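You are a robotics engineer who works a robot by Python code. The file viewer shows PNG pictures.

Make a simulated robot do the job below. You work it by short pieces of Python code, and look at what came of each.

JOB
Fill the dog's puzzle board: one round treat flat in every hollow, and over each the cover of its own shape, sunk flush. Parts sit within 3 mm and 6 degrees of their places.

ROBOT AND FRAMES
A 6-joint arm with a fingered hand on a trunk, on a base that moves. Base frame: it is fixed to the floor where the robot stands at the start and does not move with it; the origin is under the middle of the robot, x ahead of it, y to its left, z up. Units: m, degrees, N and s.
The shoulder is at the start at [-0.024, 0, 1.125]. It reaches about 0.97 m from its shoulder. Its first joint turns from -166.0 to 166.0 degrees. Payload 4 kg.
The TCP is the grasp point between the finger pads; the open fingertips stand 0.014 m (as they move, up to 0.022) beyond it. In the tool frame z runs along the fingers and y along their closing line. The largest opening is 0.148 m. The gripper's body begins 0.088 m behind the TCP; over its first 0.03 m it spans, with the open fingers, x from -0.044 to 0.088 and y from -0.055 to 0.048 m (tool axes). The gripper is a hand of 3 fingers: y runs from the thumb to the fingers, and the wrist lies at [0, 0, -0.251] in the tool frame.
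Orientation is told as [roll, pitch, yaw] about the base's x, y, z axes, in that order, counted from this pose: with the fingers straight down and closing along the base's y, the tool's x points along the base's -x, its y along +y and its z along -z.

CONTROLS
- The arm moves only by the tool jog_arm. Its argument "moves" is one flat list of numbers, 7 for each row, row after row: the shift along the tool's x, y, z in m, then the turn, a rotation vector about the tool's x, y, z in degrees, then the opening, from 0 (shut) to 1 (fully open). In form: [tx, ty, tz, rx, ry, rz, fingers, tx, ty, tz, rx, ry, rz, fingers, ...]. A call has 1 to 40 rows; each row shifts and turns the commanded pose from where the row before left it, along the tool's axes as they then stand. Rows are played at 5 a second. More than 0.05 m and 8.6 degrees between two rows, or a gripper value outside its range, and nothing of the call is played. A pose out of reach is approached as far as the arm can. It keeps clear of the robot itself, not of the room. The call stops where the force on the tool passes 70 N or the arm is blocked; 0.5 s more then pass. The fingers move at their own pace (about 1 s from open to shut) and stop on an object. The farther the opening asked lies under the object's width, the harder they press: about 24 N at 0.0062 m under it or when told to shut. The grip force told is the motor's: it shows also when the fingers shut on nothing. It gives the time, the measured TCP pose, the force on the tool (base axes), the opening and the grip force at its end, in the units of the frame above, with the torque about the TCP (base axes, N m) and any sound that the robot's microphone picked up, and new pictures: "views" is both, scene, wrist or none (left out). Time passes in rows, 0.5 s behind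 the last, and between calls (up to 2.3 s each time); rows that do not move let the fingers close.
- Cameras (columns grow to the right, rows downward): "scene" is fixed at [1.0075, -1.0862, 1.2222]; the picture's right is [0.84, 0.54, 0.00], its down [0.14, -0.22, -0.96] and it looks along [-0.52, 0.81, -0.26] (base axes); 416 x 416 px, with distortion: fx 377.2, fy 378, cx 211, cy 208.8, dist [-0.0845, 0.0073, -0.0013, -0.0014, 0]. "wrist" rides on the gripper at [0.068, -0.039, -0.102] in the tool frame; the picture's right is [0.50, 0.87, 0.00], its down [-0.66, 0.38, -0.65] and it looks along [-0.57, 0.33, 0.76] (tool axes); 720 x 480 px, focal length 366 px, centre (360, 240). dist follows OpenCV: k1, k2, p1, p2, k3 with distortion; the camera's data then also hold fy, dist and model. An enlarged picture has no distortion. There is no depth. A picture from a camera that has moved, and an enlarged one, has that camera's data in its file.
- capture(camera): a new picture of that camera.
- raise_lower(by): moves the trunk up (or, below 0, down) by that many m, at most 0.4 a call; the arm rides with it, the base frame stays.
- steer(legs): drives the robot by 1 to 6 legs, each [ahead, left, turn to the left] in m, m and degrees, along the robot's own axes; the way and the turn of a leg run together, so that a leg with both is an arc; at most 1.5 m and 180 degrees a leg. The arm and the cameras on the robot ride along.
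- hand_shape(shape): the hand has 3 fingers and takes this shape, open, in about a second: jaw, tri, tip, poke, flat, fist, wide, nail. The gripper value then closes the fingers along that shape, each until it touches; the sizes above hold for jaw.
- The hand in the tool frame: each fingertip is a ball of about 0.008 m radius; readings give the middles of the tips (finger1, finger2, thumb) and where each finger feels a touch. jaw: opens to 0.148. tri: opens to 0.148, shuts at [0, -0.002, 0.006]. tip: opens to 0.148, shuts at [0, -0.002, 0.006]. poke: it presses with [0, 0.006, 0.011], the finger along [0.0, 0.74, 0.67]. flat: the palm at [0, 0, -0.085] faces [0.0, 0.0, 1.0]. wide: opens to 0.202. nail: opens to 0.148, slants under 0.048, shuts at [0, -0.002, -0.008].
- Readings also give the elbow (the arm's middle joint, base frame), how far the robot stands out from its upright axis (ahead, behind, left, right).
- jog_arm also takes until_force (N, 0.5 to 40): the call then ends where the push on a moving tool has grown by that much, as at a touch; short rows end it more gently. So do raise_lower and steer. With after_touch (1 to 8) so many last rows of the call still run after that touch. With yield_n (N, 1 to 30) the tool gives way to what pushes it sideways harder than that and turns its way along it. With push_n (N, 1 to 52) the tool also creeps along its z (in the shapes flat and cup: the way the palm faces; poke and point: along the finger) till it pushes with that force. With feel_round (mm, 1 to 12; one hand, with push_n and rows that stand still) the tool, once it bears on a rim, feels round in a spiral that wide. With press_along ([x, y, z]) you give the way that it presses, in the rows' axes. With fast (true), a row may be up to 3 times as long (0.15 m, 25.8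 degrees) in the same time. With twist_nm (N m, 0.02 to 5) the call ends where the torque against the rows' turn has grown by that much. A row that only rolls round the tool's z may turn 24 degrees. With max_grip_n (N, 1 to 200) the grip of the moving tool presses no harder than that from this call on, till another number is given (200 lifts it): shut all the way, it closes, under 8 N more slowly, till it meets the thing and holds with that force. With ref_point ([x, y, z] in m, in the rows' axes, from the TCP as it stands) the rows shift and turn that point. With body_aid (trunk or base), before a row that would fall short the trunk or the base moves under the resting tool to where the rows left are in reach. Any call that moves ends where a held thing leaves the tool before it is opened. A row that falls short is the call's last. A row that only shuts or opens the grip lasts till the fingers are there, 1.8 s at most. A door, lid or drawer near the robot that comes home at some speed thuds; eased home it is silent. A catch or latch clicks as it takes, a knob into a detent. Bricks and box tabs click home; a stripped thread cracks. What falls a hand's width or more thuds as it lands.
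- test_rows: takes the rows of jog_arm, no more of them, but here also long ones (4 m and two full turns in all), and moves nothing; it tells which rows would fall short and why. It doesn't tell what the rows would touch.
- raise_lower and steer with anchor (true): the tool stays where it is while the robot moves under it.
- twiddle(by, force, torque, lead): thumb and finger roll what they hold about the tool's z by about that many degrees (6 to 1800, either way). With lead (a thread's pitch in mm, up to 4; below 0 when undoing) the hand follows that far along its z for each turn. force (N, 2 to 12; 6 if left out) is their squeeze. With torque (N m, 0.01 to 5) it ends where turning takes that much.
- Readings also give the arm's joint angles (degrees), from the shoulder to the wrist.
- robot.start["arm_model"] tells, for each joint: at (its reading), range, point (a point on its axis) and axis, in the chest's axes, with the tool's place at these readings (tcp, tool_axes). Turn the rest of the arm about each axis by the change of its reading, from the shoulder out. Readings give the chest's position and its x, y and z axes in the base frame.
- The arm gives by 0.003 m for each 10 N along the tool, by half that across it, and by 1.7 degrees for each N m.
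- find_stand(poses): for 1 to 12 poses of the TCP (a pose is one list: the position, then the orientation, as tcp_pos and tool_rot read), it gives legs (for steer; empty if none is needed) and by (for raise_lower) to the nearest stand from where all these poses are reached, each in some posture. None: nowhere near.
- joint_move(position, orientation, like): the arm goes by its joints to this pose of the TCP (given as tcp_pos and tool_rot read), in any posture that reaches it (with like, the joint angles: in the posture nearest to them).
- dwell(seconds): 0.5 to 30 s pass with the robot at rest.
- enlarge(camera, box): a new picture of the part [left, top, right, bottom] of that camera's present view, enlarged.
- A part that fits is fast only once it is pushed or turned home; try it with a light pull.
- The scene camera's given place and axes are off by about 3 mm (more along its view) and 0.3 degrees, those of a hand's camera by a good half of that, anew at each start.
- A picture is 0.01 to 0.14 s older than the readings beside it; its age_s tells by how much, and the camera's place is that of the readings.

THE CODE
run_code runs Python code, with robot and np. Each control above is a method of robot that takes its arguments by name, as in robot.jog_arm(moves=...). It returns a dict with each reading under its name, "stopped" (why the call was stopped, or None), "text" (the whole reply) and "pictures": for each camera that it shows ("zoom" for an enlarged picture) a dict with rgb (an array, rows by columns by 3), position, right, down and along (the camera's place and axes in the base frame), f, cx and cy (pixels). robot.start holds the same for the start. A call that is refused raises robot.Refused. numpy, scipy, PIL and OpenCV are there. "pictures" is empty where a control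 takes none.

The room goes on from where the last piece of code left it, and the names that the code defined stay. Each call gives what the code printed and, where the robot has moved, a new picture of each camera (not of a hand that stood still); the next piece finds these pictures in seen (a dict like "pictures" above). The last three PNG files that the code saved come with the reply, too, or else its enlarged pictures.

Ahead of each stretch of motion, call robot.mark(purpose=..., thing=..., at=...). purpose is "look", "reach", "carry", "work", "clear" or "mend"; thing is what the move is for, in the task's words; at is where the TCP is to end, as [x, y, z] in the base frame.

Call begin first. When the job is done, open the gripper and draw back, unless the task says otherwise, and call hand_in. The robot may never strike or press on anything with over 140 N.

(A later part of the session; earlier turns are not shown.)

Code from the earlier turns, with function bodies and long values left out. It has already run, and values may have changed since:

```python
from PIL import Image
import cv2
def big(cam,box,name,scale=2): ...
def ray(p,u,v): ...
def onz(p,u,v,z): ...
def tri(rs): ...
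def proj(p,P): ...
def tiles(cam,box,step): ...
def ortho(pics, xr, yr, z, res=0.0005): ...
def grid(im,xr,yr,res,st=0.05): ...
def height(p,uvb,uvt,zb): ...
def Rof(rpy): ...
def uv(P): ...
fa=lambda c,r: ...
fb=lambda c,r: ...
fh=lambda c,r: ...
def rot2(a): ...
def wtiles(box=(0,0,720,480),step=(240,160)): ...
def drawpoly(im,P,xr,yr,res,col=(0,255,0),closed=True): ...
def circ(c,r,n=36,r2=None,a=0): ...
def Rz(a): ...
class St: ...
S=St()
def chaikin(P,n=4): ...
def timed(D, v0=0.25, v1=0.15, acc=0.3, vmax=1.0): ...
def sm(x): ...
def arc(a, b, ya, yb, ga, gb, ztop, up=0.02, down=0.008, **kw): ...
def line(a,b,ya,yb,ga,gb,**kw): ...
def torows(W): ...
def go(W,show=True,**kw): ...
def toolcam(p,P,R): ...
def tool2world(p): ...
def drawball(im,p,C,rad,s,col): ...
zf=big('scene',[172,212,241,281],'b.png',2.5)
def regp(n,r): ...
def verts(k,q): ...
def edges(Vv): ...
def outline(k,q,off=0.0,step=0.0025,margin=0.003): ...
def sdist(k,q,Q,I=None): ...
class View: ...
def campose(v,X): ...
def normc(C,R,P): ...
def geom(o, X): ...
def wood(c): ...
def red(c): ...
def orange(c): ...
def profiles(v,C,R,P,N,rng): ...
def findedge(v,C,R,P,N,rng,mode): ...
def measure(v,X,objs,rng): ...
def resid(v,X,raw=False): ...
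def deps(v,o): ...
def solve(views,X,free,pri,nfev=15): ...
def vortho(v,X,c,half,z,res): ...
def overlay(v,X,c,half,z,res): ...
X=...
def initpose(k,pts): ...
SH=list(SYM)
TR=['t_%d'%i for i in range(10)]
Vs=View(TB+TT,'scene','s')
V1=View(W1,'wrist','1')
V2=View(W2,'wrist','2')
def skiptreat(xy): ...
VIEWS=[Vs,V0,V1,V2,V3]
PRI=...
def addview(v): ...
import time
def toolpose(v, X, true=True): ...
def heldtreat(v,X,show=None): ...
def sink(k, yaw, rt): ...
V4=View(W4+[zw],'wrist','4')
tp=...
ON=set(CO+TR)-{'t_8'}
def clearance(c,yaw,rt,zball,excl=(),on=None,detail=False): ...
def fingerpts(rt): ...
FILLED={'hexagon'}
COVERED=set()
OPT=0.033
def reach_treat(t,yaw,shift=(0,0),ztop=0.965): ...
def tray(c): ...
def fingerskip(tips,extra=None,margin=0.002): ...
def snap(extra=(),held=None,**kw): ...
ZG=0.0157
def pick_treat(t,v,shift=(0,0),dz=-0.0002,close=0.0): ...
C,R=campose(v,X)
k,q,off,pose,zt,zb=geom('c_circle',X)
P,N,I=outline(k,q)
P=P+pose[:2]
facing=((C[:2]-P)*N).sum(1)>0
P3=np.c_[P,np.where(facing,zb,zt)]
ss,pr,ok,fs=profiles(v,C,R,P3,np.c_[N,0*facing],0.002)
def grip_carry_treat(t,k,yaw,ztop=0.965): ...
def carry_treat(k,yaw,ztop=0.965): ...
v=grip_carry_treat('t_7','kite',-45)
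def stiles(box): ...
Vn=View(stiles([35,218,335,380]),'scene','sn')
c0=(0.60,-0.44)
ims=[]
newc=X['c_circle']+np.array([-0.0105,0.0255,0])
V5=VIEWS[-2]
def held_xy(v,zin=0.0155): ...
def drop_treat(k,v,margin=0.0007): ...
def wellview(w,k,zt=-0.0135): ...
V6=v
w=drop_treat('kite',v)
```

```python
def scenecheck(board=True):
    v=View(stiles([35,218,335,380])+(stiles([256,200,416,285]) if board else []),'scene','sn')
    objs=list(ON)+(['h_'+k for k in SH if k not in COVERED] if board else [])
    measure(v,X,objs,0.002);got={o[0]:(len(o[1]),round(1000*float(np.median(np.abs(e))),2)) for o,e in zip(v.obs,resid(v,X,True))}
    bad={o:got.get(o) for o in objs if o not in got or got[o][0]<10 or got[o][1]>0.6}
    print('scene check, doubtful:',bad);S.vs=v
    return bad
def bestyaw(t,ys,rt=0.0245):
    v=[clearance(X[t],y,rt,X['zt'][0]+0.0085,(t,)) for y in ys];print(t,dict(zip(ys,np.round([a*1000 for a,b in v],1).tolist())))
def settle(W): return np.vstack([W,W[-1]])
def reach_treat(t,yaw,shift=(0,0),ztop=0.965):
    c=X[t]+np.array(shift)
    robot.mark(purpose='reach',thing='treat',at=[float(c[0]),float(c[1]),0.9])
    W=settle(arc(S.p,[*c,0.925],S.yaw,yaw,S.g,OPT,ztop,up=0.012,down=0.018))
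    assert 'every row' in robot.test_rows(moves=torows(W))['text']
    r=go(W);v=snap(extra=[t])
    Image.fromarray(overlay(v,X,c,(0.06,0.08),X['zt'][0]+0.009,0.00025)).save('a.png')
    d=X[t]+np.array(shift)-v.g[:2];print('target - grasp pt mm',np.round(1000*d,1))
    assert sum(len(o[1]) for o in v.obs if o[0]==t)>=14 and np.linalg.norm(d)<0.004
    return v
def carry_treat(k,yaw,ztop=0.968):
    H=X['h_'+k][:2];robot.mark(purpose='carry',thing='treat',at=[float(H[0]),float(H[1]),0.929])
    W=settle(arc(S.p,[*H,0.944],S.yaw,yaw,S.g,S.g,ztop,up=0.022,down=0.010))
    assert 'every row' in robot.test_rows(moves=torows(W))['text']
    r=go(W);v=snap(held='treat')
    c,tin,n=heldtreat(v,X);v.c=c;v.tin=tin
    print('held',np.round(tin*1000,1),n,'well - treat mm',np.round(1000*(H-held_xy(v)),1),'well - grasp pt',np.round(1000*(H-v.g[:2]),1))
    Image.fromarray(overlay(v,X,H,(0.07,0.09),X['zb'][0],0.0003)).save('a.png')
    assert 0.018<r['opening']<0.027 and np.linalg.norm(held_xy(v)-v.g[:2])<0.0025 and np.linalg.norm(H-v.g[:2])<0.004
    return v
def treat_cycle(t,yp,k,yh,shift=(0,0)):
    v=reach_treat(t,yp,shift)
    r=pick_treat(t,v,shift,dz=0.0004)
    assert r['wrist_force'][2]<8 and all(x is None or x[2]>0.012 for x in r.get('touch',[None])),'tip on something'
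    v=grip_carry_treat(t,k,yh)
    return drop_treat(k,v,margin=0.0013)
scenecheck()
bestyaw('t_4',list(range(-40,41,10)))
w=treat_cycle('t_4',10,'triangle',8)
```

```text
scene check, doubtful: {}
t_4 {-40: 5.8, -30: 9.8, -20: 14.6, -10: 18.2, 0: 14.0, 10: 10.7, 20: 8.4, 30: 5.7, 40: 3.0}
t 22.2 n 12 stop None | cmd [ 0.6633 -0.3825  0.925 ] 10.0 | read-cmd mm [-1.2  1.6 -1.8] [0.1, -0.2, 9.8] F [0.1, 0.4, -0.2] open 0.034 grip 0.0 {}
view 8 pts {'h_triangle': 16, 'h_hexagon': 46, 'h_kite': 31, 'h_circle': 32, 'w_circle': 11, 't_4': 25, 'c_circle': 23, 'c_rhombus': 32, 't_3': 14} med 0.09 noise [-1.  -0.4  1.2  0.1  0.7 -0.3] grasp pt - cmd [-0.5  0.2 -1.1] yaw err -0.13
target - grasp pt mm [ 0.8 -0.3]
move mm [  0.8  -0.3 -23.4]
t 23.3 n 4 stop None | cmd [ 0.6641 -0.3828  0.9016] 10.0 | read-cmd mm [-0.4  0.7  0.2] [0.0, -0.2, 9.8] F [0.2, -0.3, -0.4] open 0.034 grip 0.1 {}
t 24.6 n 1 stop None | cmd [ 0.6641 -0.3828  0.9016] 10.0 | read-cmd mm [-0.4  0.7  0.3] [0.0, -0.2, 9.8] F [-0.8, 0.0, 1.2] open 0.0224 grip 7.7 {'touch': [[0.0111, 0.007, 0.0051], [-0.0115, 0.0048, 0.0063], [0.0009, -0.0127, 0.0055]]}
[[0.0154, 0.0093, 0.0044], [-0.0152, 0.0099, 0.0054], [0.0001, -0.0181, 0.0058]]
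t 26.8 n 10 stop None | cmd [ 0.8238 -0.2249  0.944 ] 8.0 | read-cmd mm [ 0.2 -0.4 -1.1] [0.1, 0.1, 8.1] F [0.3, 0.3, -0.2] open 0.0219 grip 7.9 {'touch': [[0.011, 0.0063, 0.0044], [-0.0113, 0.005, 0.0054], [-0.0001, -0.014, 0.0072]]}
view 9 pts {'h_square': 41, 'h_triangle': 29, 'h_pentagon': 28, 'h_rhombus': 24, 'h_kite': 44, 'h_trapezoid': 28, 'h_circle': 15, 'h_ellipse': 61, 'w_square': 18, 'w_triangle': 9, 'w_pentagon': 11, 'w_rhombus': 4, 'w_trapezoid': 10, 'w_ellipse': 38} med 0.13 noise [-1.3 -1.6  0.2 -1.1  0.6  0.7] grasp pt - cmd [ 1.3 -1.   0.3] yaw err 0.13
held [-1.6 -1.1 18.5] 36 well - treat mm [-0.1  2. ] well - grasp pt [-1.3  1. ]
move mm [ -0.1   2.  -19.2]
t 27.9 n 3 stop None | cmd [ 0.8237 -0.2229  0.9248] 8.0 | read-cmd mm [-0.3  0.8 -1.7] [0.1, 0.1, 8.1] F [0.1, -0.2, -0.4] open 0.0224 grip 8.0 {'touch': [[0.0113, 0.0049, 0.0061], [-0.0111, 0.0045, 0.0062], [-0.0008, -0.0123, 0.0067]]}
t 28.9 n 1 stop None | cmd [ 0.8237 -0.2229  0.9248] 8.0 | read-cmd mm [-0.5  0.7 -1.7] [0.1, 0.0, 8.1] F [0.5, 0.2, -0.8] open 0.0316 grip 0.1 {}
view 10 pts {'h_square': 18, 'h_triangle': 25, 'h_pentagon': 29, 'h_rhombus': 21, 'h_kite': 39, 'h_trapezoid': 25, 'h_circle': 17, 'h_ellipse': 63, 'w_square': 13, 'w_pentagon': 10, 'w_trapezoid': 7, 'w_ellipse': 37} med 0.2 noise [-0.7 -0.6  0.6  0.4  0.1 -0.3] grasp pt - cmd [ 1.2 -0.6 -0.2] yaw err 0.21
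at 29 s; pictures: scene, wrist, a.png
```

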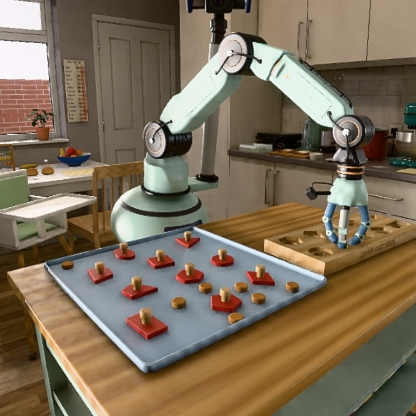

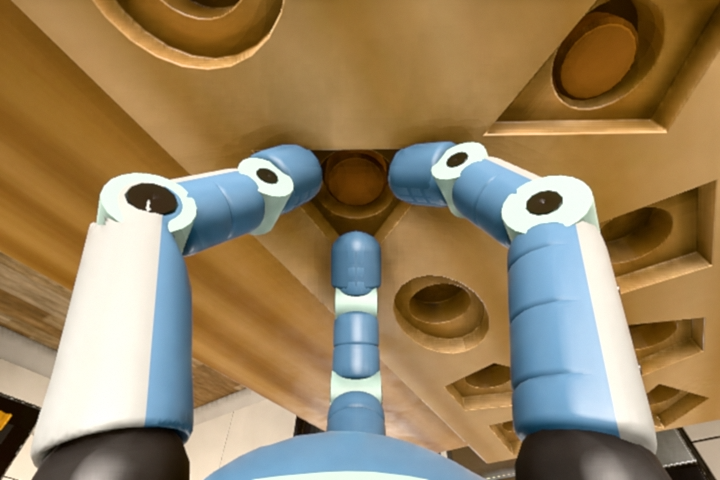

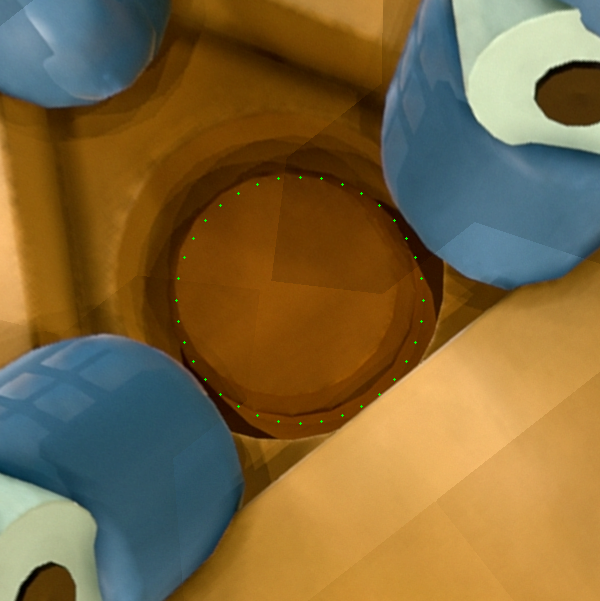

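```python
def globalfit(remeasure=True,last=None):
    t0=time.time()
    if remeasure:
        for v in (VIEWS if last is None else VIEWS[-last:]):
            if v.pics: measure(v,X,v.objs,0.0012)
    X0={k:x.copy() for k,x in X.items()}
    sd=solve(VIEWS,X,[k for k in X if not k.startswith('v_') or k[2:] in [v.name for v in VIEWS]],PRI,nfev=8)
    print('fit',round(time.time()-t0),'s; med',[round(1000*float(np.median(np.abs(np.concatenate(resid(v,X,True))))),2) for v in VIEWS if v.obs])
    for k in ('wrist','scene','zb','zt','thk','dep','clr','tz','s_well','s_treat'): print(k,np.round(X[k]*1000,2),np.round(sd[k],2),end='; ')
    print();print({k:np.round((X[k]-X0[k])*1000,1).tolist() for k in X if k[:2] in('h_','c_')})
    return sd
sd=globalfit()
for k in SH: print(k,np.round(X['s_'+k]*1000,2),X['h_'+k][:2],round(np.degrees(X['h_'+k][2]),2))
for v in VIEWS[2:]:
    P,R=toolpose(v,X);print(v.name,np.round(v.cmd[0],3),round(v.cmd[1]),np.round(1000*(P-v.cmd[0]),1),np.round(1000*X['v_'+v.name],1))
```

```text
fit 14 s; med [0.23, 0.26, 0.09, 0.11, 0.13, 0.14, 0.14, 0.08, 0.11, 0.08, 0.11, 0.11]
wrist [ 1.19 -0.01 -0.57 -0.75  2.5  -0.03] [0.57 1.24 1.48 0.49 0.77 0.88]; scene [ 2.82 -0.55  0.54  0.61 -5.23 -1.55] [1.25 1.8  1.32 0.58 1.32 0.5 ]; zb [913.75] [1.84]; zt [884.19] [1.85]; thk [7.9] [0.17]; dep [9.07] [0.04]; clr [1.13] [0.06]; tz [0.9  9.31] [0.22 0.22]; s_well [15.83] [0.04]; s_treat [12.32] [0.06]; 
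{'c_rhombus': [-0.7, 1.8, 0.3], 'h_rhombus': [-1.1, 2.6, 2.0], 'c_pentagon': [-0.6, 1.6, 0.4], 'h_pentagon': [-0.9, 2.4, -0.8], 'c_rect': [-0.5, 1.4, 0.8], 'h_rect': [-1.2, 2.4, 6.7], 'c_hexagon': [-0.7, 1.5, 1.6], 'h_hexagon': [-0.9, 1.9, 2.6], 'c_kite': [-0.6, 1.5, -0.1], 'h_kite': [-1.1, 1.9, 4.1], 'c_square': [-0.9, 1.5, 0.9], 'h_square': [-1.0, 2.2, -1.4], 'c_triangle': [-1.0, 1.6, 1.0], 'h_triangle': [-0.7, 2.3, 1.7], 'c_trapezoid': [-0.6, 1.0, -2.7], 'h_trapezoid': [-0.8, 2.6, 5.9], 'c_circle': [-0.8, 1.8, 0.0], 'c_ellipse': [-0.8, 1.2, 9.4], 'h_circle': [-0.8, 1.9, -0.0], 'h_ellipse': [-0.9, 2.1, 7.5]}
rect [31.83 18.58] [0.914  0.0126] -111.29
square [23.96] [ 0.7695 -0.1116] 158.8
triangle [37.29] [ 0.8231 -0.2226] -81.17
pentagon [30.29] [ 0.8837 -0.0658] -129.25
hexagon [29.36] [ 0.7087 -0.2683] -171.1
rhombus [36.15 26.07] [0.8301 0.0452] -111.31
kite [38.79 27.75 28.79 -9.93] [ 0.739 -0.19 ] -21.1
trapezoid [17.1  32.9  21.63 19.39] [ 0.7999 -0.0331] 158.87
circle [25.75] [ 0.7927 -0.3009] -0.0
ellipse [32.51 20.1 ] [ 0.8535 -0.1442] 68.65
Traceback (most recent call last):
  File "code33", line 15, in <module>
    P,R=toolpose(v,X);print(v.name,np.round(v.cmd[0],3),round(v.cmd[1]),np.round(1000*(P-v.cmd[0]),1),np.round(1000*X['v_'+v.name],1))
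                                            ^^^^^
AttributeError: 'View' object has no attribute 'cmd'
at 29 s; pictures: none, as the robot has not moved
```

```python
for v in VIEWS[3:]:
    P,R=toolpose(v,X);print(v.name,np.round(v.cmd[0],3),round(v.cmd[1]),np.round(1000*(P-v.cmd[0]),1),np.round(1000*X['v_'+v.name],1))
HELD=[v for v in VIEWS if v.name in('3','6','9')]
def recal():
    T=[]
    for v in HELD:
        c,tin,n=heldtreat(v,X);v.c=c;P,R=toolpose(v,X);t=R.T@(np.r_[held_xy(v),P[2]-0.0155]-P);T.append(t);print(v.name,np.round(tin*1000,1),np.round(t*1000,1))
    return np.mean(T,0)
T=recal();print(T)
```

```text
2 [ 0.552 -0.39   0.935] -19 [ 0.3  0.4 -1.5] [-0.1 -0.1 -0.4  0.5 -0.6 -0.4]
3 [ 0.71  -0.269  0.947] -22 [-1.2  1.2  0.1] [ 0.2 -0.3 -0.4 -0.4  0.5 -0. ]
4 [ 0.71  -0.27   0.926] -22 [-1.1  0.8  0.7] [-1.  -0.2 -0.5  0.1  0.7  0.2]
5 [ 0.619 -0.344  0.925] -17 [0.6 1.4 0.5] [ 0.1 -0.5  0.6  0.1 -0.9 -1.4]
6 [ 0.74  -0.192  0.945] -45 [-0.8  1.6  2. ] [ 0.7  0.2  0.2  0.1 -0.2 -1. ]
7 [ 0.74  -0.192  0.927] -45 [-0.8  0.5  1.3] [-0.1  0.3  0.2 -0.7  0.9  0.3]
8 [ 0.663 -0.383  0.925] 10 [-1.1  2.1 -1.6] [-0.1  0.4  0.7  0.1  0.5  0. ]
9 [ 0.824 -0.225  0.944] 8 [ 0.9  1.2 -0.3] [-0.2 -0.6 -0.4 -0.6  0.6  1.3]
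10 [ 0.824 -0.223  0.925] 8 [ 0.6  1.4 -0.5] [ 0.1  0.3  0.2  0.5 -0.4 -0.4]
3 [ 0.1  0.2 16.4] [ 0.6 -0.1 15.5]
6 [-1.2  1.7 17.8] [ 0.1  0.9 15.5]
9 [-0.1  0.2 18.1] [ 1.4 -0.6 15.5]
[0.0007 0.0001 0.0155]
at 29 s; pictures: none, as the robot has not moved
```

```python
S.tin=np.array([0.0004,0.0002,0.016]);S.off=np.array([-0.0004,0.0012,0.0])
tp[:2]+=[-0.0007,0.0016]
measure(Vs,X,TR,0.004);Y=dict(X);solve([Vs],Y,TR,PRI);X['t_9']=Y['t_9'];measure(Vs,X,Vs.objs,0.0012)
def reach_treat(t,yaw,shift=(0,0),ztop=0.965):
    c=X[t]+np.array(shift)
    robot.mark(purpose='reach',thing='treat',at=[float(c[0]),float(c[1]),0.9])
    W=settle(arc(S.p,[*(c-S.off[:2]),0.925],S.yaw,yaw,S.g,OPT,ztop,up=0.012,down=0.018))
    assert 'every row' in robot.test_rows(moves=torows(W))['text']
    r=go(W);v=snap(extra=[t])
    Image.fromarray(overlay(v,X,c,(0.06,0.08),X['zt'][0]+0.009,0.00025)).save('a.png')
    d=X[t]+np.array(shift)-v.g[:2];print('target - grasp pt mm',np.round(1000*d,1))
    assert sum(len(o[1]) for o in v.obs if o[0]==t)>=14 and np.linalg.norm(d)<0.004
    return v
def pick_treat(t,v,shift=(0,0),dz=0.0):
    P,R=toolpose(v,X)
    d=np.r_[X[t]+np.array(shift)-v.g[:2],0.5*(X['zt'][0]+ZG-P[2])+0.5*(0.8998-S.p[2])+dz];print('move mm',np.round(d*1000,1))
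    a=S.p.copy();b=a+d;mid=np.r_[b[:2],a[2]+d[2]*0.3]
    return go([[*mid,S.yaw,S.g],[*b[:2],a[2]+d[2]*0.7,S.yaw,S.g],[*b[:2],a[2]+d[2]*0.93,S.yaw,S.g],[*b,S.yaw,S.g]])
def carry_treat(k,yaw,ztop=0.968):
    H=X['h_'+k][:2];robot.mark(purpose='carry',thing='treat',at=[float(H[0]),float(H[1]),0.929])
    W=settle(arc(S.p,[*(H-S.off[:2]),0.944],S.yaw,yaw,S.g,S.g,ztop,up=0.022,down=0.010))
    assert 'every row' in robot.test_rows(moves=torows(W))['text']
    r=go(W);v=snap(held='treat')
    c,tin,n=heldtreat(v,X);v.c=c;v.tin=tin;HELD.append(v)
    print('held',np.round(tin*1000,1),n,'well - treat mm',np.round(1000*(H-held_xy(v)),1),'well - grasp pt',np.round(1000*(H-v.g[:2]),1))
    Image.fromarray(overlay(v,X,H,(0.07,0.09),X['zb'][0],0.0003)).save('a.png')
    assert 0.018<r['opening']<0.027 and np.linalg.norm(held_xy(v)-v.g[:2])<0.0025 and np.linalg.norm(H-v.g[:2])<0.004
    return v
def treat_cycle(t,yp,k,yh,shift=(0,0)):
    v=reach_treat(t,yp,shift)
    r=pick_treat(t,v,shift,dz=0.0002)
    assert r['wrist_force'][2]<8 and all(x is None or x[2]>0.012 for x in r.get('touch',[None])),'tip on something'
    v=grip_carry_treat(t,k,yh)
    return drop_treat(k,v,margin=0.0012)
assert not scenecheck()
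bestyaw('t_0',[5,8,10,12,14,16,20])
w=treat_cycle('t_0',13,'ellipse',13)
```

```text
scene check, doubtful: {}
t_0 {5: 1.3, 8: 2.4, 10: 3.2, 12: 4.0, 14: 3.7, 16: 2.9, 20: 1.4}
t 31.1 n 10 stop None | cmd [ 0.7852 -0.4489  0.925 ] 13.0 | read-cmd mm [-1.5  2.6 -4.1] [0.1, 0.0, 12.7] F [0.0, 0.0, -0.4] open 0.0342 grip 0.1 {}
view 11 pts {'h_hexagon': 23, 'h_kite': 18, 'h_circle': 9, 't_0': 25, 'c_rhombus': 24} med 0.07 noise [ 1.1  0.2  0.2 -0.1 -0.3 -0.1] grasp pt - cmd [-2.   3.1 -2. ] yaw err -0.19
target - grasp pt mm [ 1.4 -1.8]
move mm [  1.4  -1.8 -23.9]
t 32.3 n 4 stop None | cmd [ 0.7866 -0.4507  0.9011] 13.0 | read-cmd mm [-0.9  1.6 -0.1] [0.0, 0.0, 12.7] F [0.2, 0.1, -0.6] open 0.0342 grip 0.1 {}
t 33.6 n 1 stop None | cmd [ 0.7866 -0.4507  0.9011] 13.0 | read-cmd mm [-0.8  1.5 -0.1] [0.0, 0.0, 12.7] F [0.6, 0.1, -0.1] open 0.0238 grip 7.8 {'touch': [[0.0109, 0.0066, 0.0051], [-0.0096, 0.0062, 0.0051], [0.0017, -0.0117, 0.0052]]}
[[0.0165, 0.0091, 0.0049], [-0.0149, 0.0074, 0.0052], [0.0007, -0.0182, 0.0046]]
t 36.4 n 12 stop None | cmd [ 0.8539 -0.1454  0.944 ] 13.0 | read-cmd mm [-0.5  1.7 -0.1] [0.0, 0.0, 12.7] F [-0.4, -0.4, 0.6] open 0.0236 grip 7.4 {'touch': [[0.0108, 0.0055, 0.005], [-0.0099, 0.0058, 0.005], [0.0009, -0.0124, 0.0061]]}
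view 12 pts {'h_rect': 51, 'h_square': 52, 'h_triangle': 19, 'h_pentagon': 43, 'h_rhombus': 7, 'h_trapezoid': 26, 'h_ellipse': 27, 'w_rect': 39, 'w_square': 35, 'w_pentagon': 37, 'w_trapezoid': 12, 'w_ellipse': 16} med 0.1 noise [ 0.4  0.8  0.   0.4 -0.6  0. ] grasp pt - cmd [-2.   1.5  0.3] yaw err -0.21
held [ 0.1  1.2 17.2] 37 well - treat mm [ 2.4 -0.5] well - grasp pt [ 1.6 -0.3]
move mm [  2.4  -0.5 -13.6]
t 37.4 n 3 stop None | cmd [ 0.8563 -0.1459  0.9304] 13.0 | read-cmd mm [-0.9 -0.5  0.7] [0.0, 0.0, 12.7] F [-0.7, 0.2, -0.6] open 0.0236 grip 8.3 {'touch': [[0.0104, 0.0064, 0.0049], [-0.0101, 0.006, 0.0048], [0.001, -0.0115, 0.0049]]}
t 38.6 n 1 stop None | cmd [ 0.8563 -0.1459  0.9304] 13.0 | read-cmd mm [-0.9 -0.5  1. ] [0.0, -0.1, 12.7] F [0.1, 1.3, 0.6] open 0.0316 grip 0.0 {}
view 13 pts {'h_rect': 43, 'h_square': 45, 'h_triangle': 19, 'h_pentagon': 49, 'h_rhombus': 6, 'h_trapezoid': 22, 'h_ellipse': 32, 'w_rect': 34, 'w_square': 35, 'w_pentagon': 33, 'w_trapezoid': 9} med 0.1 noise [-0.1 -0.3  0.5  0.5 -0.5  0.3] grasp pt - cmd [-1.   0.4  0.3] yaw err -0.21
at 39 s; pictures: scene, wrist, a.png
```

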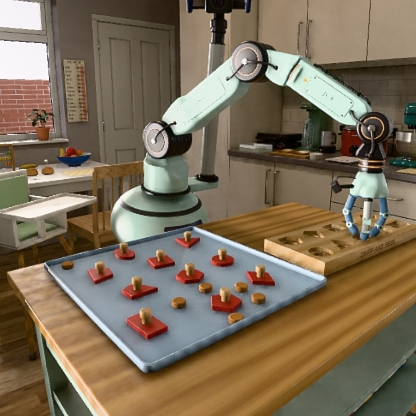

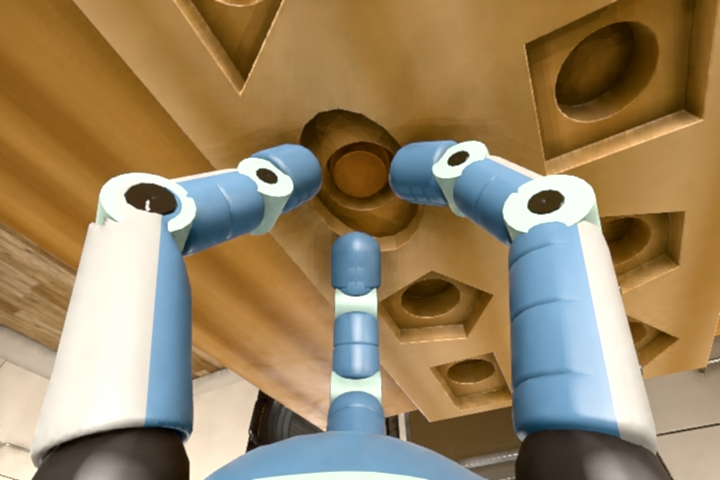

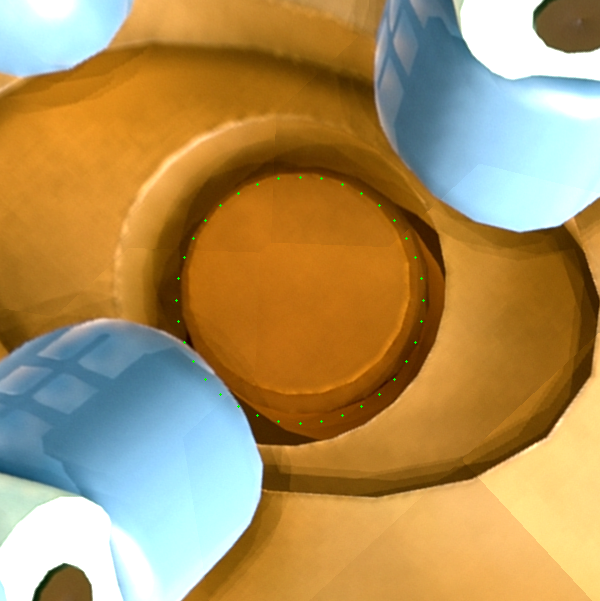

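```python
assert not scenecheck()
bestyaw('t_1',list(range(-20,41,5)))
v=reach_treat('t_1',28)
r=robot.dwell(seconds=0.6);S.r=r;print(r['t'],np.round(1000*(np.array(r['tcp_pos'])-S.p),1),r['tool_rot'],r['chest position'],S.log[-1][2]['chest position'])
v=snap(extra=['t_1'])
Image.fromarray(overlay(v,X,X['t_1'],(0.06,0.08),X['zt'][0]+0.009,0.00025)).save('a.png')
```

```text
scene check, doubtful: {}
t_1 {-20: 1.3, -15: 3.5, -10: 3.6, -5: 2.4, 0: 1.7, 5: 1.4, 10: 1.6, 15: 2.3, 20: 3.4, 25: 5.0, 30: 6.5, 35: 4.9, 40: 3.6}
t 41.5 n 14 stop None | cmd [ 0.7501 -0.5249  0.925 ] 28.0 | read-cmd mm [-1.3 -1.1 -1.7] [0.2, 0.0, 27.8] F [-1.1, -0.4, 0.5] open 0.0338 grip 0.1 {}
view 14 pts {'h_triangle': 15, 'h_circle': 43, 'w_circle': 17, 't_5': 6, 'c_circle': 21, 'c_rhombus': 16, 't_1': 26, 'c_pentagon': 26, 't_3': 11, 't_2': 5} med 0.09 noise [-0.6 -0.4 -0.1  0.9 -0.9 -0.5] grasp pt - cmd [-2.6 -0.1 -0.3] yaw err -0.1
target - grasp pt mm [2.3 1.3]
42.1 [-1.3 -0.8 -1.3] [0.1, 0.0, 27.8] [0.2051, -0.1254, 1.1289] [0.2052, -0.1254, 1.1289]
view 15 pts {'h_triangle': 15, 'h_circle': 45, 'w_circle': 17, 't_5': 6, 'c_circle': 21, 'c_rhombus': 17, 't_1': 26, 'c_pentagon': 26, 't_3': 11, 't_2': 5} med 0.09 noise [-0.5 -0.4 -0.1  0.8 -0.9 -0.6] grasp pt - cmd [-2.5  0.2  0.1] yaw err -0.11
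at 42 s; pictures: scene, wrist, a.png
```

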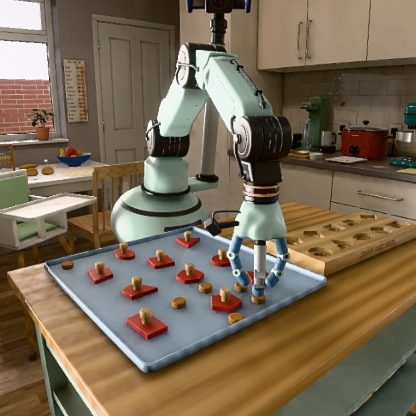

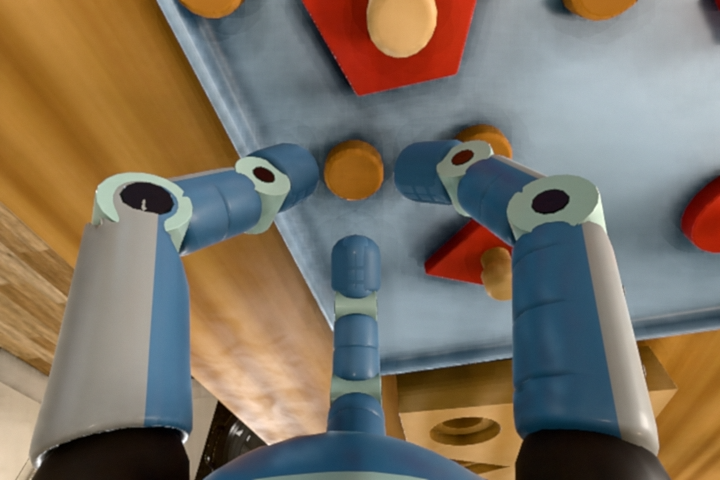

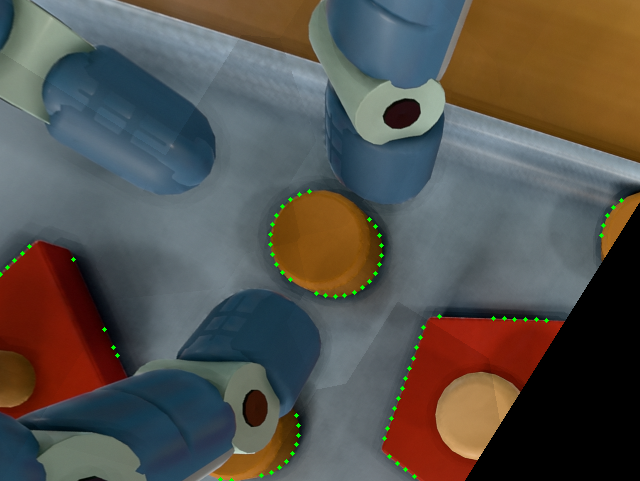

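```python
S.off=np.array([-0.0008,0.0007,0.0])
def recov(v,gain=0.45):
    P,R=toolpose(v,X);e=P-v.cmd[0]
    return -gain*(e-S.off)   # part of the hover error that goes away by itself in the next slow move
def pick_treat(t,v,shift=(0,0),dz=0.0):
    P,R=toolpose(v,X)
    d=np.r_[X[t]+np.array(shift)-v.g[:2],X['zt'][0]+ZG+dz-P[2]]-recov(v)*[1,1,1.6];print('move mm',np.round(d*1000,1))
    a=S.p.copy();b=a+d;mid=np.r_[b[:2],a[2]+d[2]*0.3]
    return go([[*mid,S.yaw,S.g],[*b[:2],a[2]+d[2]*0.7,S.yaw,S.g],[*b[:2],a[2]+d[2]*0.93,S.yaw,S.g],[*b,S.yaw,S.g]])
def drop_treat(k,v,margin=0.0012):
    P,R=toolpose(v,X);H=X['h_'+k][:2]
    d=np.r_[H-0.5*(held_xy(v)+v.g[:2]),X['zb'][0]+ZG-sink(k,S.yaw,0.023)+margin-P[2]]-recov(v);print('move mm',np.round(d*1000,1))
    a=S.p.copy();b=a+d
    r=go([[*b[:2],a[2]+d[2]*0.5,S.yaw,S.g],[*b[:2],a[2]+d[2]*0.9,S.yaw,S.g],[*b,S.yaw,S.g]])
    robot.mark(purpose='clear',thing='treat',at=[float(x) for x in S.p])
    r=go([[*S.p,S.yaw,0.031]]);FILLED.add(k)
    w=snap();w.well=k;print('grasp pt - well',np.round(1000*(w.g[:2]-H),1))
    Image.fromarray(wellview(w,k)).save('a.png')
    return w
r=pick_treat('t_1',v,dz=0.0002)
assert r['wrist_force'][2]<8 and all(x is None or x[2]>0.012 for x in r.get('touch',[None])),'tip on something'
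v=grip_carry_treat('t_1','pentagon',20)
w=drop_treat('pentagon',v)
```

```text
move mm [  1.7   0.7 -24.9]
t 43.2 n 4 stop None | cmd [ 0.7518 -0.5242  0.9001] 28.0 | read-cmd mm [-2.3  0.9 -0.2] [0.2, 0.0, 27.8] F [-0.1, 0.3, 1.5] open 0.0343 grip 0.0 {'touch': [None, [-0.0201, 0.0113, 0.0147], None]}
t 44.3 n 1 stop None | cmd [ 0.7518 -0.5242  0.9001] 28.0 | read-cmd mm [-2.4  0.7 -0.7] [0.2, 0.0, 27.8] F [0.1, -0.3, -0.5] open 0.0231 grip 7.8 {'touch': [[0.0101, 0.0065, 0.0047], [-0.0115, 0.0065, 0.0046], [-0.0008, -0.0124, 0.0055]]}
[[0.0151, 0.009, 0.005], [-0.0165, 0.0092, 0.0046], [0.0004, -0.0181, 0.0048]]
t 47.7 n 16 stop None | cmd [ 0.8845 -0.0665  0.944 ] 20.0 | read-cmd mm [-1.4  0.6 -2.3] [0.1, 0.1, 20.1] F [0.6, 0.7, 0.2] open 0.0238 grip 8.1 {'touch': [[0.0099, 0.0059, 0.0044], [-0.0103, 0.0063, 0.0052], [-0.0008, -0.0128, 0.0051]]}
view 16 pts {'h_rect': 43, 'h_pentagon': 23, 'h_rhombus': 15, 'h_trapezoid': 63, 'h_ellipse': 13, 'w_rect': 25, 'w_pentagon': 16, 'w_trapezoid': 33} med 0.1 noise [-0.6 -0.   0.3 -0.   0.1  0.4] grasp pt - cmd [-1.7  1.4 -1.2] yaw err 0.21
held [-1.7  1.1 17.9] 36 well - treat mm [ 0.3 -1.1] well - grasp pt [ 0.9 -0.7]
move mm [  0.4  -0.6 -13.1]
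t 48.5 n 3 stop None | cmd [ 0.8849 -0.0671  0.9309] 20.0 | read-cmd mm [-2.3 -0.2 -1.5] [0.1, 0.1, 20.1] F [0.0, -0.3, -0.5] open 0.0238 grip 8.0 {'touch': [[0.0098, 0.006, 0.0044], [-0.0113, 0.0059, 0.0047], [-0.0004, -0.0128, 0.0052]]}
t 49.6 n 1 stop None | cmd [ 0.8849 -0.0671  0.9309] 20.0 | read-cmd mm [-2.1 -0.2 -1.2] [0.1, 0.1, 20.1] F [0.5, -1.0, 0.1] open 0.0309 grip 0.0 {}
view 17 pts {'h_rect': 43, 'h_pentagon': 26, 'h_trapezoid': 54, 'h_ellipse': 16, 'w_rect': 26, 'w_trapezoid': 32} med 0.11 noise [ 0.4  1.2  0.1  0.1  0.2 -0. ] grasp pt - cmd [-3.2  1.7 -0.3] yaw err 0.19
grasp pt - well [-2.   0.4]
at 50 s; pictures: scene, wrist, a.png
```

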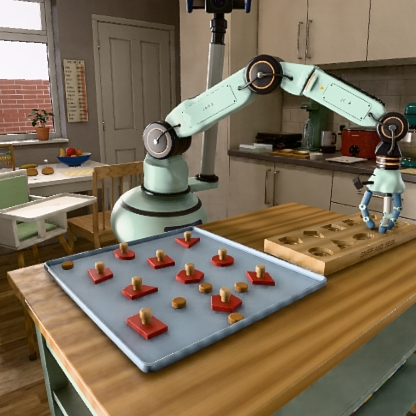

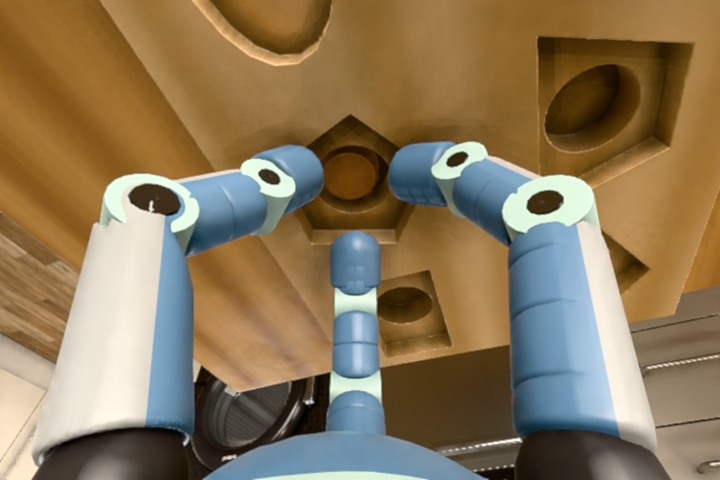

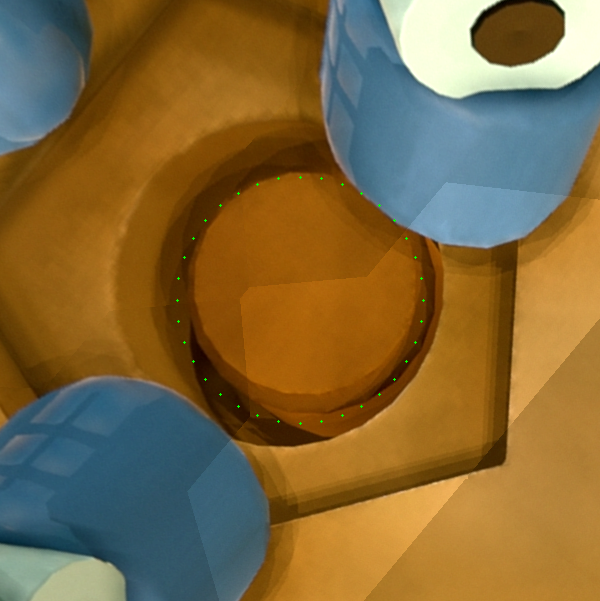

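```python
_go=go;PATHS=[]
def go(W,**kw):
    PATHS.append((np.r_[S.p,S.yaw,S.g],np.array(W,float)));r=_go(W,**kw);PATHS[-1]+=(r,);return r
S.off=np.array([-0.0016,0.001,-0.0003])
assert not scenecheck()
bestyaw('t_3',list(range(-40,41,5)))
w=treat_cycle('t_3',-30,'square',-30)
```

```text
scene check, doubtful: {}
t_3 {-40: 7.4, -35: 9.1, -30: 6.8, -25: 4.4, -20: 2.1, -15: 0.0, -10: -0.4, -5: 0.0, 0: 0.6, 5: 1.4, 10: 2.4, 15: 3.4, 20: 4.6, 25: 2.6, 30: 0.8, 35: -1.0, 40: -2.9}
t 53.0 n 15 stop None | cmd [ 0.7037 -0.5027  0.925 ] -30.0 | read-cmd mm [-3.1  0.5  2. ] [-0.1, 0.2, -30.0] F [-0.3, -0.9, -0.3] open 0.034 grip 0.0 {}
view 18 pts {'h_circle': 27, 'w_circle': 8, 't_5': 16, 't_6': 6, 'c_rhombus': 26, 'c_pentagon': 26, 't_3': 27} med 0.1 noise [-0.6 -0.   0.8  0.5 -0.3  1. ] grasp pt - cmd [-1.9  1.2  2.6] yaw err 0.1
target - grasp pt mm [ 0.3 -0.1]
move mm [  0.3  -0.1 -25.4]
t 54.3 n 4 stop None | cmd [ 0.7039 -0.5029  0.8996] -30.0 | read-cmd mm [-0.5  0.3  1.5] [-0.1, 0.2, -30.0] F [-0.2, -0.1, 0.0] open 0.034 grip 0.0 {}
t 55.5 n 1 stop None | cmd [ 0.7039 -0.5029  0.8996] -30.0 | read-cmd mm [-0.1  0.4  1.5] [-0.1, 0.2, -30.0] F [-1.4, -0.5, 0.2] open 0.0229 grip 7.6 {'touch': [[0.0111, 0.0063, 0.0057], [-0.0098, 0.0058, 0.0047], [0.0007, -0.0124, 0.0056]]}
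[[0.0161, 0.009, 0.005], [-0.0147, 0.0075, 0.0051], [0.0, -0.0183, 0.0052]]
t 58.5 n 14 stop None | cmd [ 0.7711 -0.1126  0.944 ] -30.0 | read-cmd mm [1.  0.2 0.6] [-0.2, 0.3, -30.0] F [0.0, 0.1, -0.8] open 0.0229 grip 8.1 {'touch': [[0.0126, 0.0056, 0.0053], [-0.0096, 0.006, 0.0049], [0.0014, -0.0131, 0.0057]]}
view 19 pts {'h_square': 28, 'h_triangle': 13, 'h_pentagon': 53, 'h_rhombus': 43, 'h_kite': 42, 'h_circle': 8, 'h_ellipse': 42, 'w_square': 16, 'w_rhombus': 16} med 0.11 noise [-0.4  0.2 -0.6 -0.6  0.8 -0.7] grasp pt - cmd [-0.4  0.8  1.5] yaw err 0.14
held [ 1.2  0.4 16.1] 36 well - treat mm [-0.2 -0.3] well - grasp pt [-1.2  0.2]
move mm [ -0.   -0.3 -14.4]
t 59.4 n 3 stop None | cmd [ 0.7711 -0.1129  0.9296] -30.0 | read-cmd mm [-0.6 -0.7 -0.7] [-0.1, 0.2, -30.0] F [-0.4, 0.3, -0.1] open 0.0229 grip 8.0 {'touch': [[0.0122, 0.0061, 0.0056], [-0.01, 0.0058, 0.0051], [0.0009, -0.0122, 0.0066]]}
t 60.4 n 1 stop None | cmd [ 0.7711 -0.1129  0.9296] -30.0 | read-cmd mm [-0.6 -0.6 -0.5] [-0.1, 0.2, -30.0] F [0.3, -0.5, 0.5] open 0.0307 grip 0.1 {'touch': [None, None, [-0.0053, -0.0243, 0.0149]]}
view 20 pts {'h_square': 31, 'h_triangle': 6, 'h_pentagon': 55, 'h_rhombus': 21, 'h_kite': 42, 'h_trapezoid': 15, 'h_ellipse': 44, 'w_rhombus': 12} med 0.13 noise [ 0.  -0.2  0.8 -0.7  0.8 -0.2] grasp pt - cmd [-1.5  0.5  0. ] yaw err 0.12
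grasp pt - well [ 0.1 -0.8]
at 60 s; pictures: scene, wrist, a.png
```

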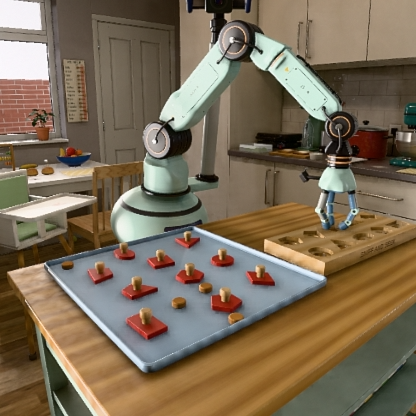

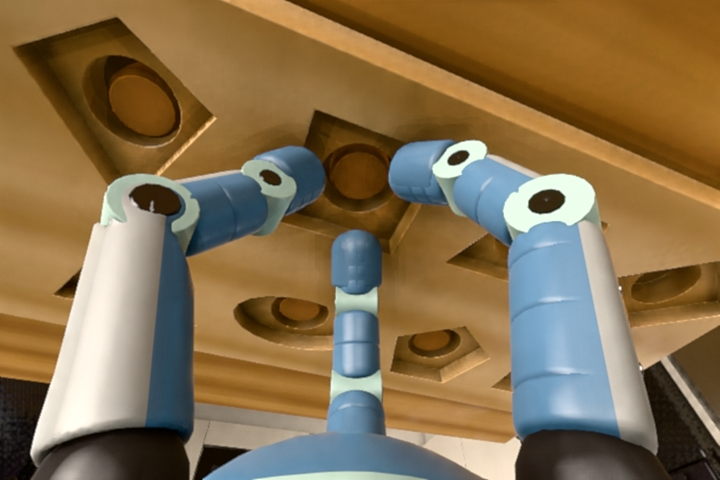

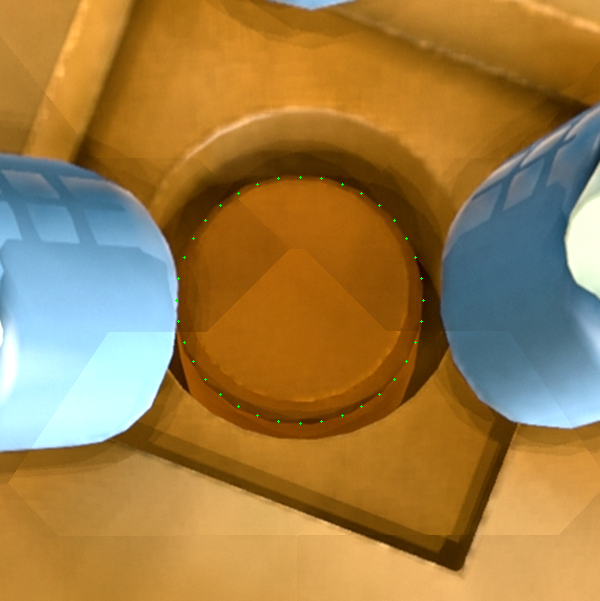

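```python
assert not scenecheck()
bestyaw('t_5',list(range(-60,21,5)))
w=treat_cycle('t_5',-30,'trapezoid',-16)
```

```text
scene check, doubtful: {}
t_5 {-60: 1.5, -55: 1.8, -50: 2.3, -45: 3.0, -40: 3.9, -35: 5.0, -30: 6.3, -25: 4.3, -20: 2.1, -15: 0.1, -10: -1.7, -5: -1.8, 0: -1.4, 5: -0.9, 10: -0.3, 15: 0.6, 20: 1.6}
t 63.8 n 15 stop None | cmd [ 0.648  -0.5417  0.925 ] -30.0 | read-cmd mm [-3.5 -2.5 -0.2] [-0.1, 0.2, -30.0] F [-0.1, 0.2, -0.2] open 0.0321 grip 0.1 {}
view 21 pts {'h_circle': 17, 'w_circle': 5, 'c_hexagon': 32, 'c_rect': 32, 't_5': 26, 't_6': 19, 'c_circle': 24, 'c_rhombus': 11, 'c_pentagon': 29, 't_2': 22} med 0.1 noise [-0.5 -0.7  0.  -1.   0.5  0.4] grasp pt - cmd [-2.5 -1.8  0.6] yaw err 0.1
target - grasp pt mm [1.  2.8]
move mm [  0.7   1.3 -24.9]
t 64.8 n 4 stop None | cmd [ 0.6487 -0.5404  0.9001] -30.0 | read-cmd mm [-1.5 -1.4  0.7] [-0.1, 0.3, -30.0] F [-0.7, 0.6, 2.2] open 0.0322 grip 0.2 {'touch': [[0.02, 0.0122, 0.0159], None, None]}
t 65.5 n 1 stop None | cmd [ 0.6487 -0.5404  0.9001] -30.0 | read-cmd mm [-1.8 -1.4  1.2] [-0.1, 0.2, -30.0] F [-0.3, 0.6, 3.5] open 0.0186 grip 3.5 {'touch': [[0.0141, 0.0079, 0.0124], [-0.0114, 0.0067, 0.0064], [0.0, -0.0149, 0.0103]]}
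[[0.0177, 0.0105, 0.0069], [-0.0173, 0.0103, 0.0062], [-0.0002, -0.0181, 0.0068]]
t 69.2 n 17 stop None | cmd [ 0.8015 -0.0341  0.944 ] -16.0 | read-cmd mm [ 0.8 -1.9 -0.7] [-0.1, 0.0, -16.2] F [-0.1, 0.9, 0.0] open 0.0214 grip 7.6 {'touch': [[0.0106, 0.0066, 0.0052], [-0.0107, 0.006, 0.005], [0.0002, -0.0115, 0.0064]]}
view 22 pts {'h_rect': 34, 'h_square': 41, 'h_pentagon': 37, 'h_rhombus': 15, 'h_trapezoid': 28, 'h_ellipse': 35, 'w_rect': 8, 'w_trapezoid': 17} med 0.21 noise [-0.5  0.6  0.5 -0.6  0.5 -0.4] grasp pt - cmd [-0.8 -1.1  1.5] yaw err -0.03
held [-0.6  1.2 16.6] 38 well - treat mm [-1.3  1.5] well - grasp pt [-0.8  2.1]
move mm [ -0.5   0.7 -14.2]
t 70.2 n 3 stop None | cmd [ 0.801  -0.0334  0.9298] -16.0 | read-cmd mm [-0.4 -0.6  1.5] [-0.1, 0.0, -16.1] F [1.0, 0.9, -0.6] open 0.0214 grip 8.1 {'touch': [[0.0112, 0.0062, 0.005], [-0.0112, 0.0066, 0.0044], [0.0001, -0.012, 0.0049]]}
t 71.4 n 1 stop None | cmd [ 0.801  -0.0334  0.9298] -16.0 | read-cmd mm [-0.4 -0.7  1.5] [-0.1, 0.0, -16.1] F [0.3, -0.6, -1.2] open 0.0311 grip 0.0 {}
view 23 pts {'h_rect': 33, 'h_square': 44, 'h_pentagon': 43, 'h_rhombus': 26, 'h_trapezoid': 29, 'h_ellipse': 19, 'w_rect': 7, 'w_rhombus': 15} med 0.27 noise [ 0.1  0.6 -0.6 -0.3  1.  -0.5] grasp pt - cmd [-1.2  0.3  1.2] yaw err -0.03
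grasp pt - well [-0.1 -0. ]
at 71 s; pictures: scene, wrist, a.png
```

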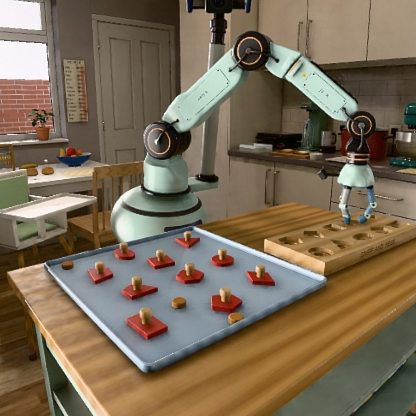

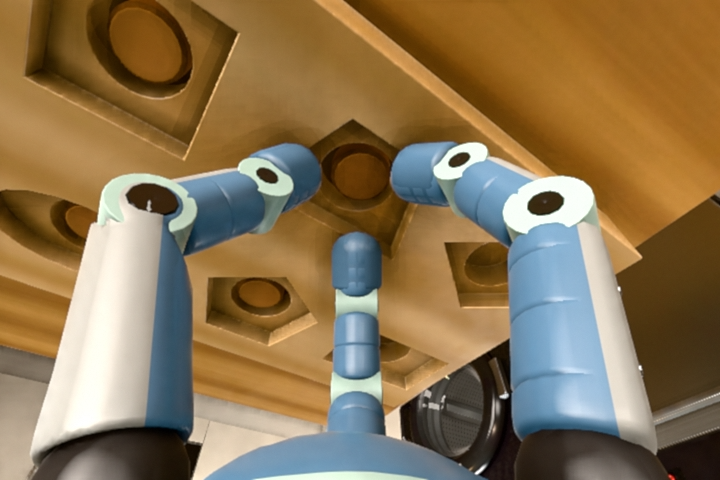

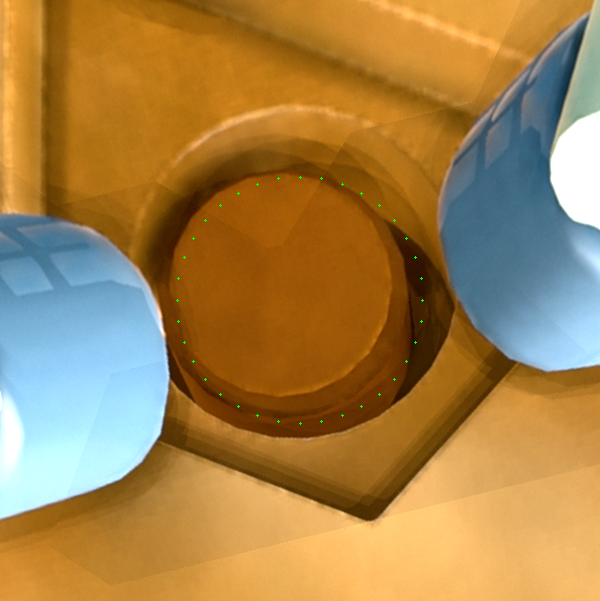

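```python
Wtrap=w
sd=globalfit(last=14)
T=recal()
assert not scenecheck()
```

```text
fit 14 s; med [0.24, 0.23, 0.1, 0.12, 0.16, 0.17, 0.14, 0.07, 0.11, 0.08, 0.12, 0.12, 0.09, 0.08, 0.08, 0.06, 0.06, 0.07, 0.06, 0.06, 0.1, 0.13, 0.06, 0.16, 0.16]
wrist [ 1.2   0.24 -0.5  -0.48  1.98 -0.27] [0.34 1.21 1.42 0.35 0.5  0.54]; scene [ 3.14 -0.78  1.08  0.35 -5.24 -1.39] [0.85 1.79 1.   0.55 0.9  0.4 ]; zb [913.8] [1.83]; zt [884.51] [1.83]; thk [7.7] [0.14]; dep [9.08] [0.03]; clr [1.08] [0.04]; tz [0.77 9.1 ] [0.14 0.14]; s_well [15.79] [0.02]; s_treat [12.33] [0.04]; 
{'c_rhombus': [0.2, 0.1, 1.1], 'h_rhombus': [0.1, -0.5, -0.8], 'c_pentagon': [0.3, 0.1, 3.3], 'h_pentagon': [0.2, -0.3, 0.8], 'c_rect': [0.2, 0.3, -3.4], 'h_rect': [0.0, -0.3, 2.6], 'c_hexagon': [0.2, 0.1, -0.0], 'h_hexagon': [0.2, -0.1, -0.7], 'c_kite': [0.4, 0.3, -0.3], 'h_kite': [0.2, -0.1, -0.2], 'c_square': [0.4, 0.2, -0.2], 'h_square': [0.1, -0.2, -0.7], 'c_triangle': [0.4, 0.0, 0.4], 'h_triangle': [0.2, -0.2, -1.0], 'c_trapezoid': [0.5, 0.1, -6.9], 'h_trapezoid': [-0.0, -0.4, -2.9], 'c_circle': [0.3, 0.1, -0.0], 'c_ellipse': [0.6, 0.0, 0.7], 'h_circle': [0.2, -0.1, 0.0], 'h_ellipse': [0.0, -0.2, 1.8]}
3 [-0.1  0.2 16.1] [ 0.3 -0.  15.5]
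6 [-1.4  1.7 17.6] [-0.2  1.  15.5]
9 [-0.2  0.2 17.8] [ 1.1 -0.5 15.5]
12 [-0.   1.2 16.9] [ 0.8  0.7 15.5]
16 [-1.8  1.1 17.6] [-0.6  0.4 15.5]
19 [ 1.   0.4 15.9] [ 1.2  0.2 15.5]
22 [-0.7  1.2 16.3] [-0.2  1.  15.5]
scene check, doubtful: {}
at 71 s; pictures: 670_zoom.png, 671_zoom.png, 672_zoom.png
```

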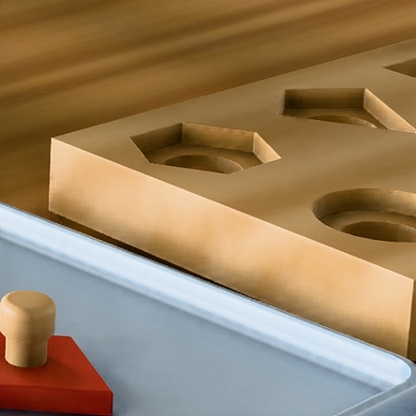

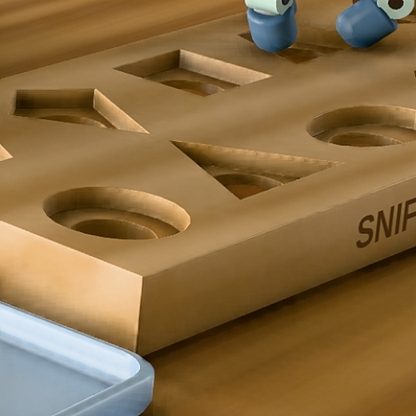

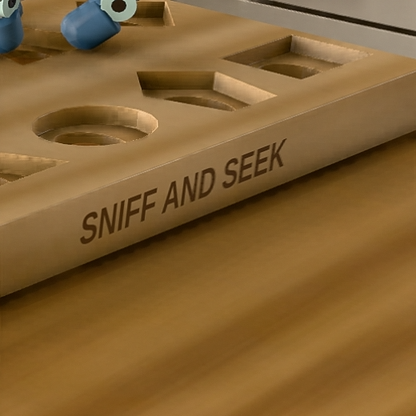

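```python
S.tin=np.array([T[0],T[1],0.016])
S.off=np.mean([toolpose(v,X)[0]-v.cmd[0] for v in VIEWS[-10:]],0);print(S.off)
w=treat_cycle('t_6',-25,'rhombus',-35)
Image.fromarray(np.hstack([wellview(w,'rhombus'),wellview(VIEWS[-2],'trapezoid')])).save('a.png')
```

```text
[-0.0014 -0.      0.0005]
t 75.3 n 18 stop None | cmd [ 0.6402 -0.614   0.925 ] -25.0 | read-cmd mm [-2.9 -0.7 -1.7] [-0.2, -0.1, -24.8] F [1.0, -0.5, -0.8] open 0.0335 grip 0.0 {}
view 24 pts {'c_hexagon': 23, 'c_rect': 40, 't_6': 27, 'c_rhombus': 20, 'c_pentagon': 41} med 0.1 noise [ 0.4  1.   0.1  1.7 -1.  -0.5] grasp pt - cmd [-2.7  0.4 -1.5] yaw err 0.29
target - grasp pt mm [ 1.2 -0.2]
move mm [  0.7  -0.3 -24.5]
t 76.5 n 4 stop None | cmd [ 0.6409 -0.6143  0.9005] -25.0 | read-cmd mm [-1.9 -1.3  0.6] [-0.2, -0.2, -24.8] F [0.0, -0.3, 0.0] open 0.0335 grip 0.1 {}
t 77.6 n 1 stop None | cmd [ 0.6409 -0.6143  0.9005] -25.0 | read-cmd mm [-1.8 -1.3  0.4] [-0.2, -0.1, -24.8] F [-0.5, 1.1, -0.3] open 0.0203 grip 8.3 {'touch': [[0.0108, 0.0052, 0.0062], [-0.0104, 0.0068, 0.0067], [0.0018, -0.0116, 0.0059]]}
[[0.0159, 0.0091, 0.006], [-0.0159, 0.0088, 0.0057], [0.0007, -0.0175, 0.0062]]
t 81.9 n 20 stop None | cmd [0.8316 0.0447 0.944 ] -35.0 | read-cmd mm [-1.9  1.7 -0.3] [-0.1, 0.0, -34.9] F [-0.4, 0.5, 0.0] open 0.021 grip 7.8 {'touch': [[0.0101, 0.0054, 0.0051], [-0.0109, 0.0069, 0.0054], [0.0012, -0.0106, 0.0044]]}
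view 25 pts {'h_rect': 32, 'h_pentagon': 6, 'h_rhombus': 23, 'h_trapezoid': 64, 'h_ellipse': 23, 'w_rect': 18, 'w_rhombus': 16} med 0.11 noise [-0.5  1.2  0.   0.6  0.3  0.4] grasp pt - cmd [-1.5  1.8 -0.2] yaw err 0.2
held [-0.3  1.5 16.2] 37 well - treat mm [-0.5 -2.4] well - grasp pt [ 0.1 -1.8]
move mm [ -0.2  -1.5 -13.4]
t 82.8 n 3 stop None | cmd [0.8314 0.0432 0.9306] -35.0 | read-cmd mm [-1.4 -0.1  0.3] [-0.1, 0.0, -34.9] F [0.2, 0.4, -0.3] open 0.021 grip 7.8 {'touch': [[0.011, 0.0057, 0.0054], [-0.0114, 0.0069, 0.0054], [0.001, -0.0114, 0.0059]]}
t 84.0 n 1 stop None | cmd [0.8314 0.0432 0.9306] -35.0 | read-cmd mm [-1.4 -0.1  0.4] [-0.1, 0.0, -34.9] F [0.7, 0.0, -0.8] open 0.031 grip 0.1 {}
view 26 pts {'h_rect': 31, 'h_rhombus': 28, 'h_trapezoid': 46, 'h_ellipse': 19, 'w_rect': 14} med 0.15 noise [-1.2  0.4  1.   0.2  0.2  0.1] grasp pt - cmd [-1.2  0.3  0.8] yaw err 0.16
grasp pt - well [ 0.  -1.2]
at 84 s; pictures: scene, wrist, a.png
```

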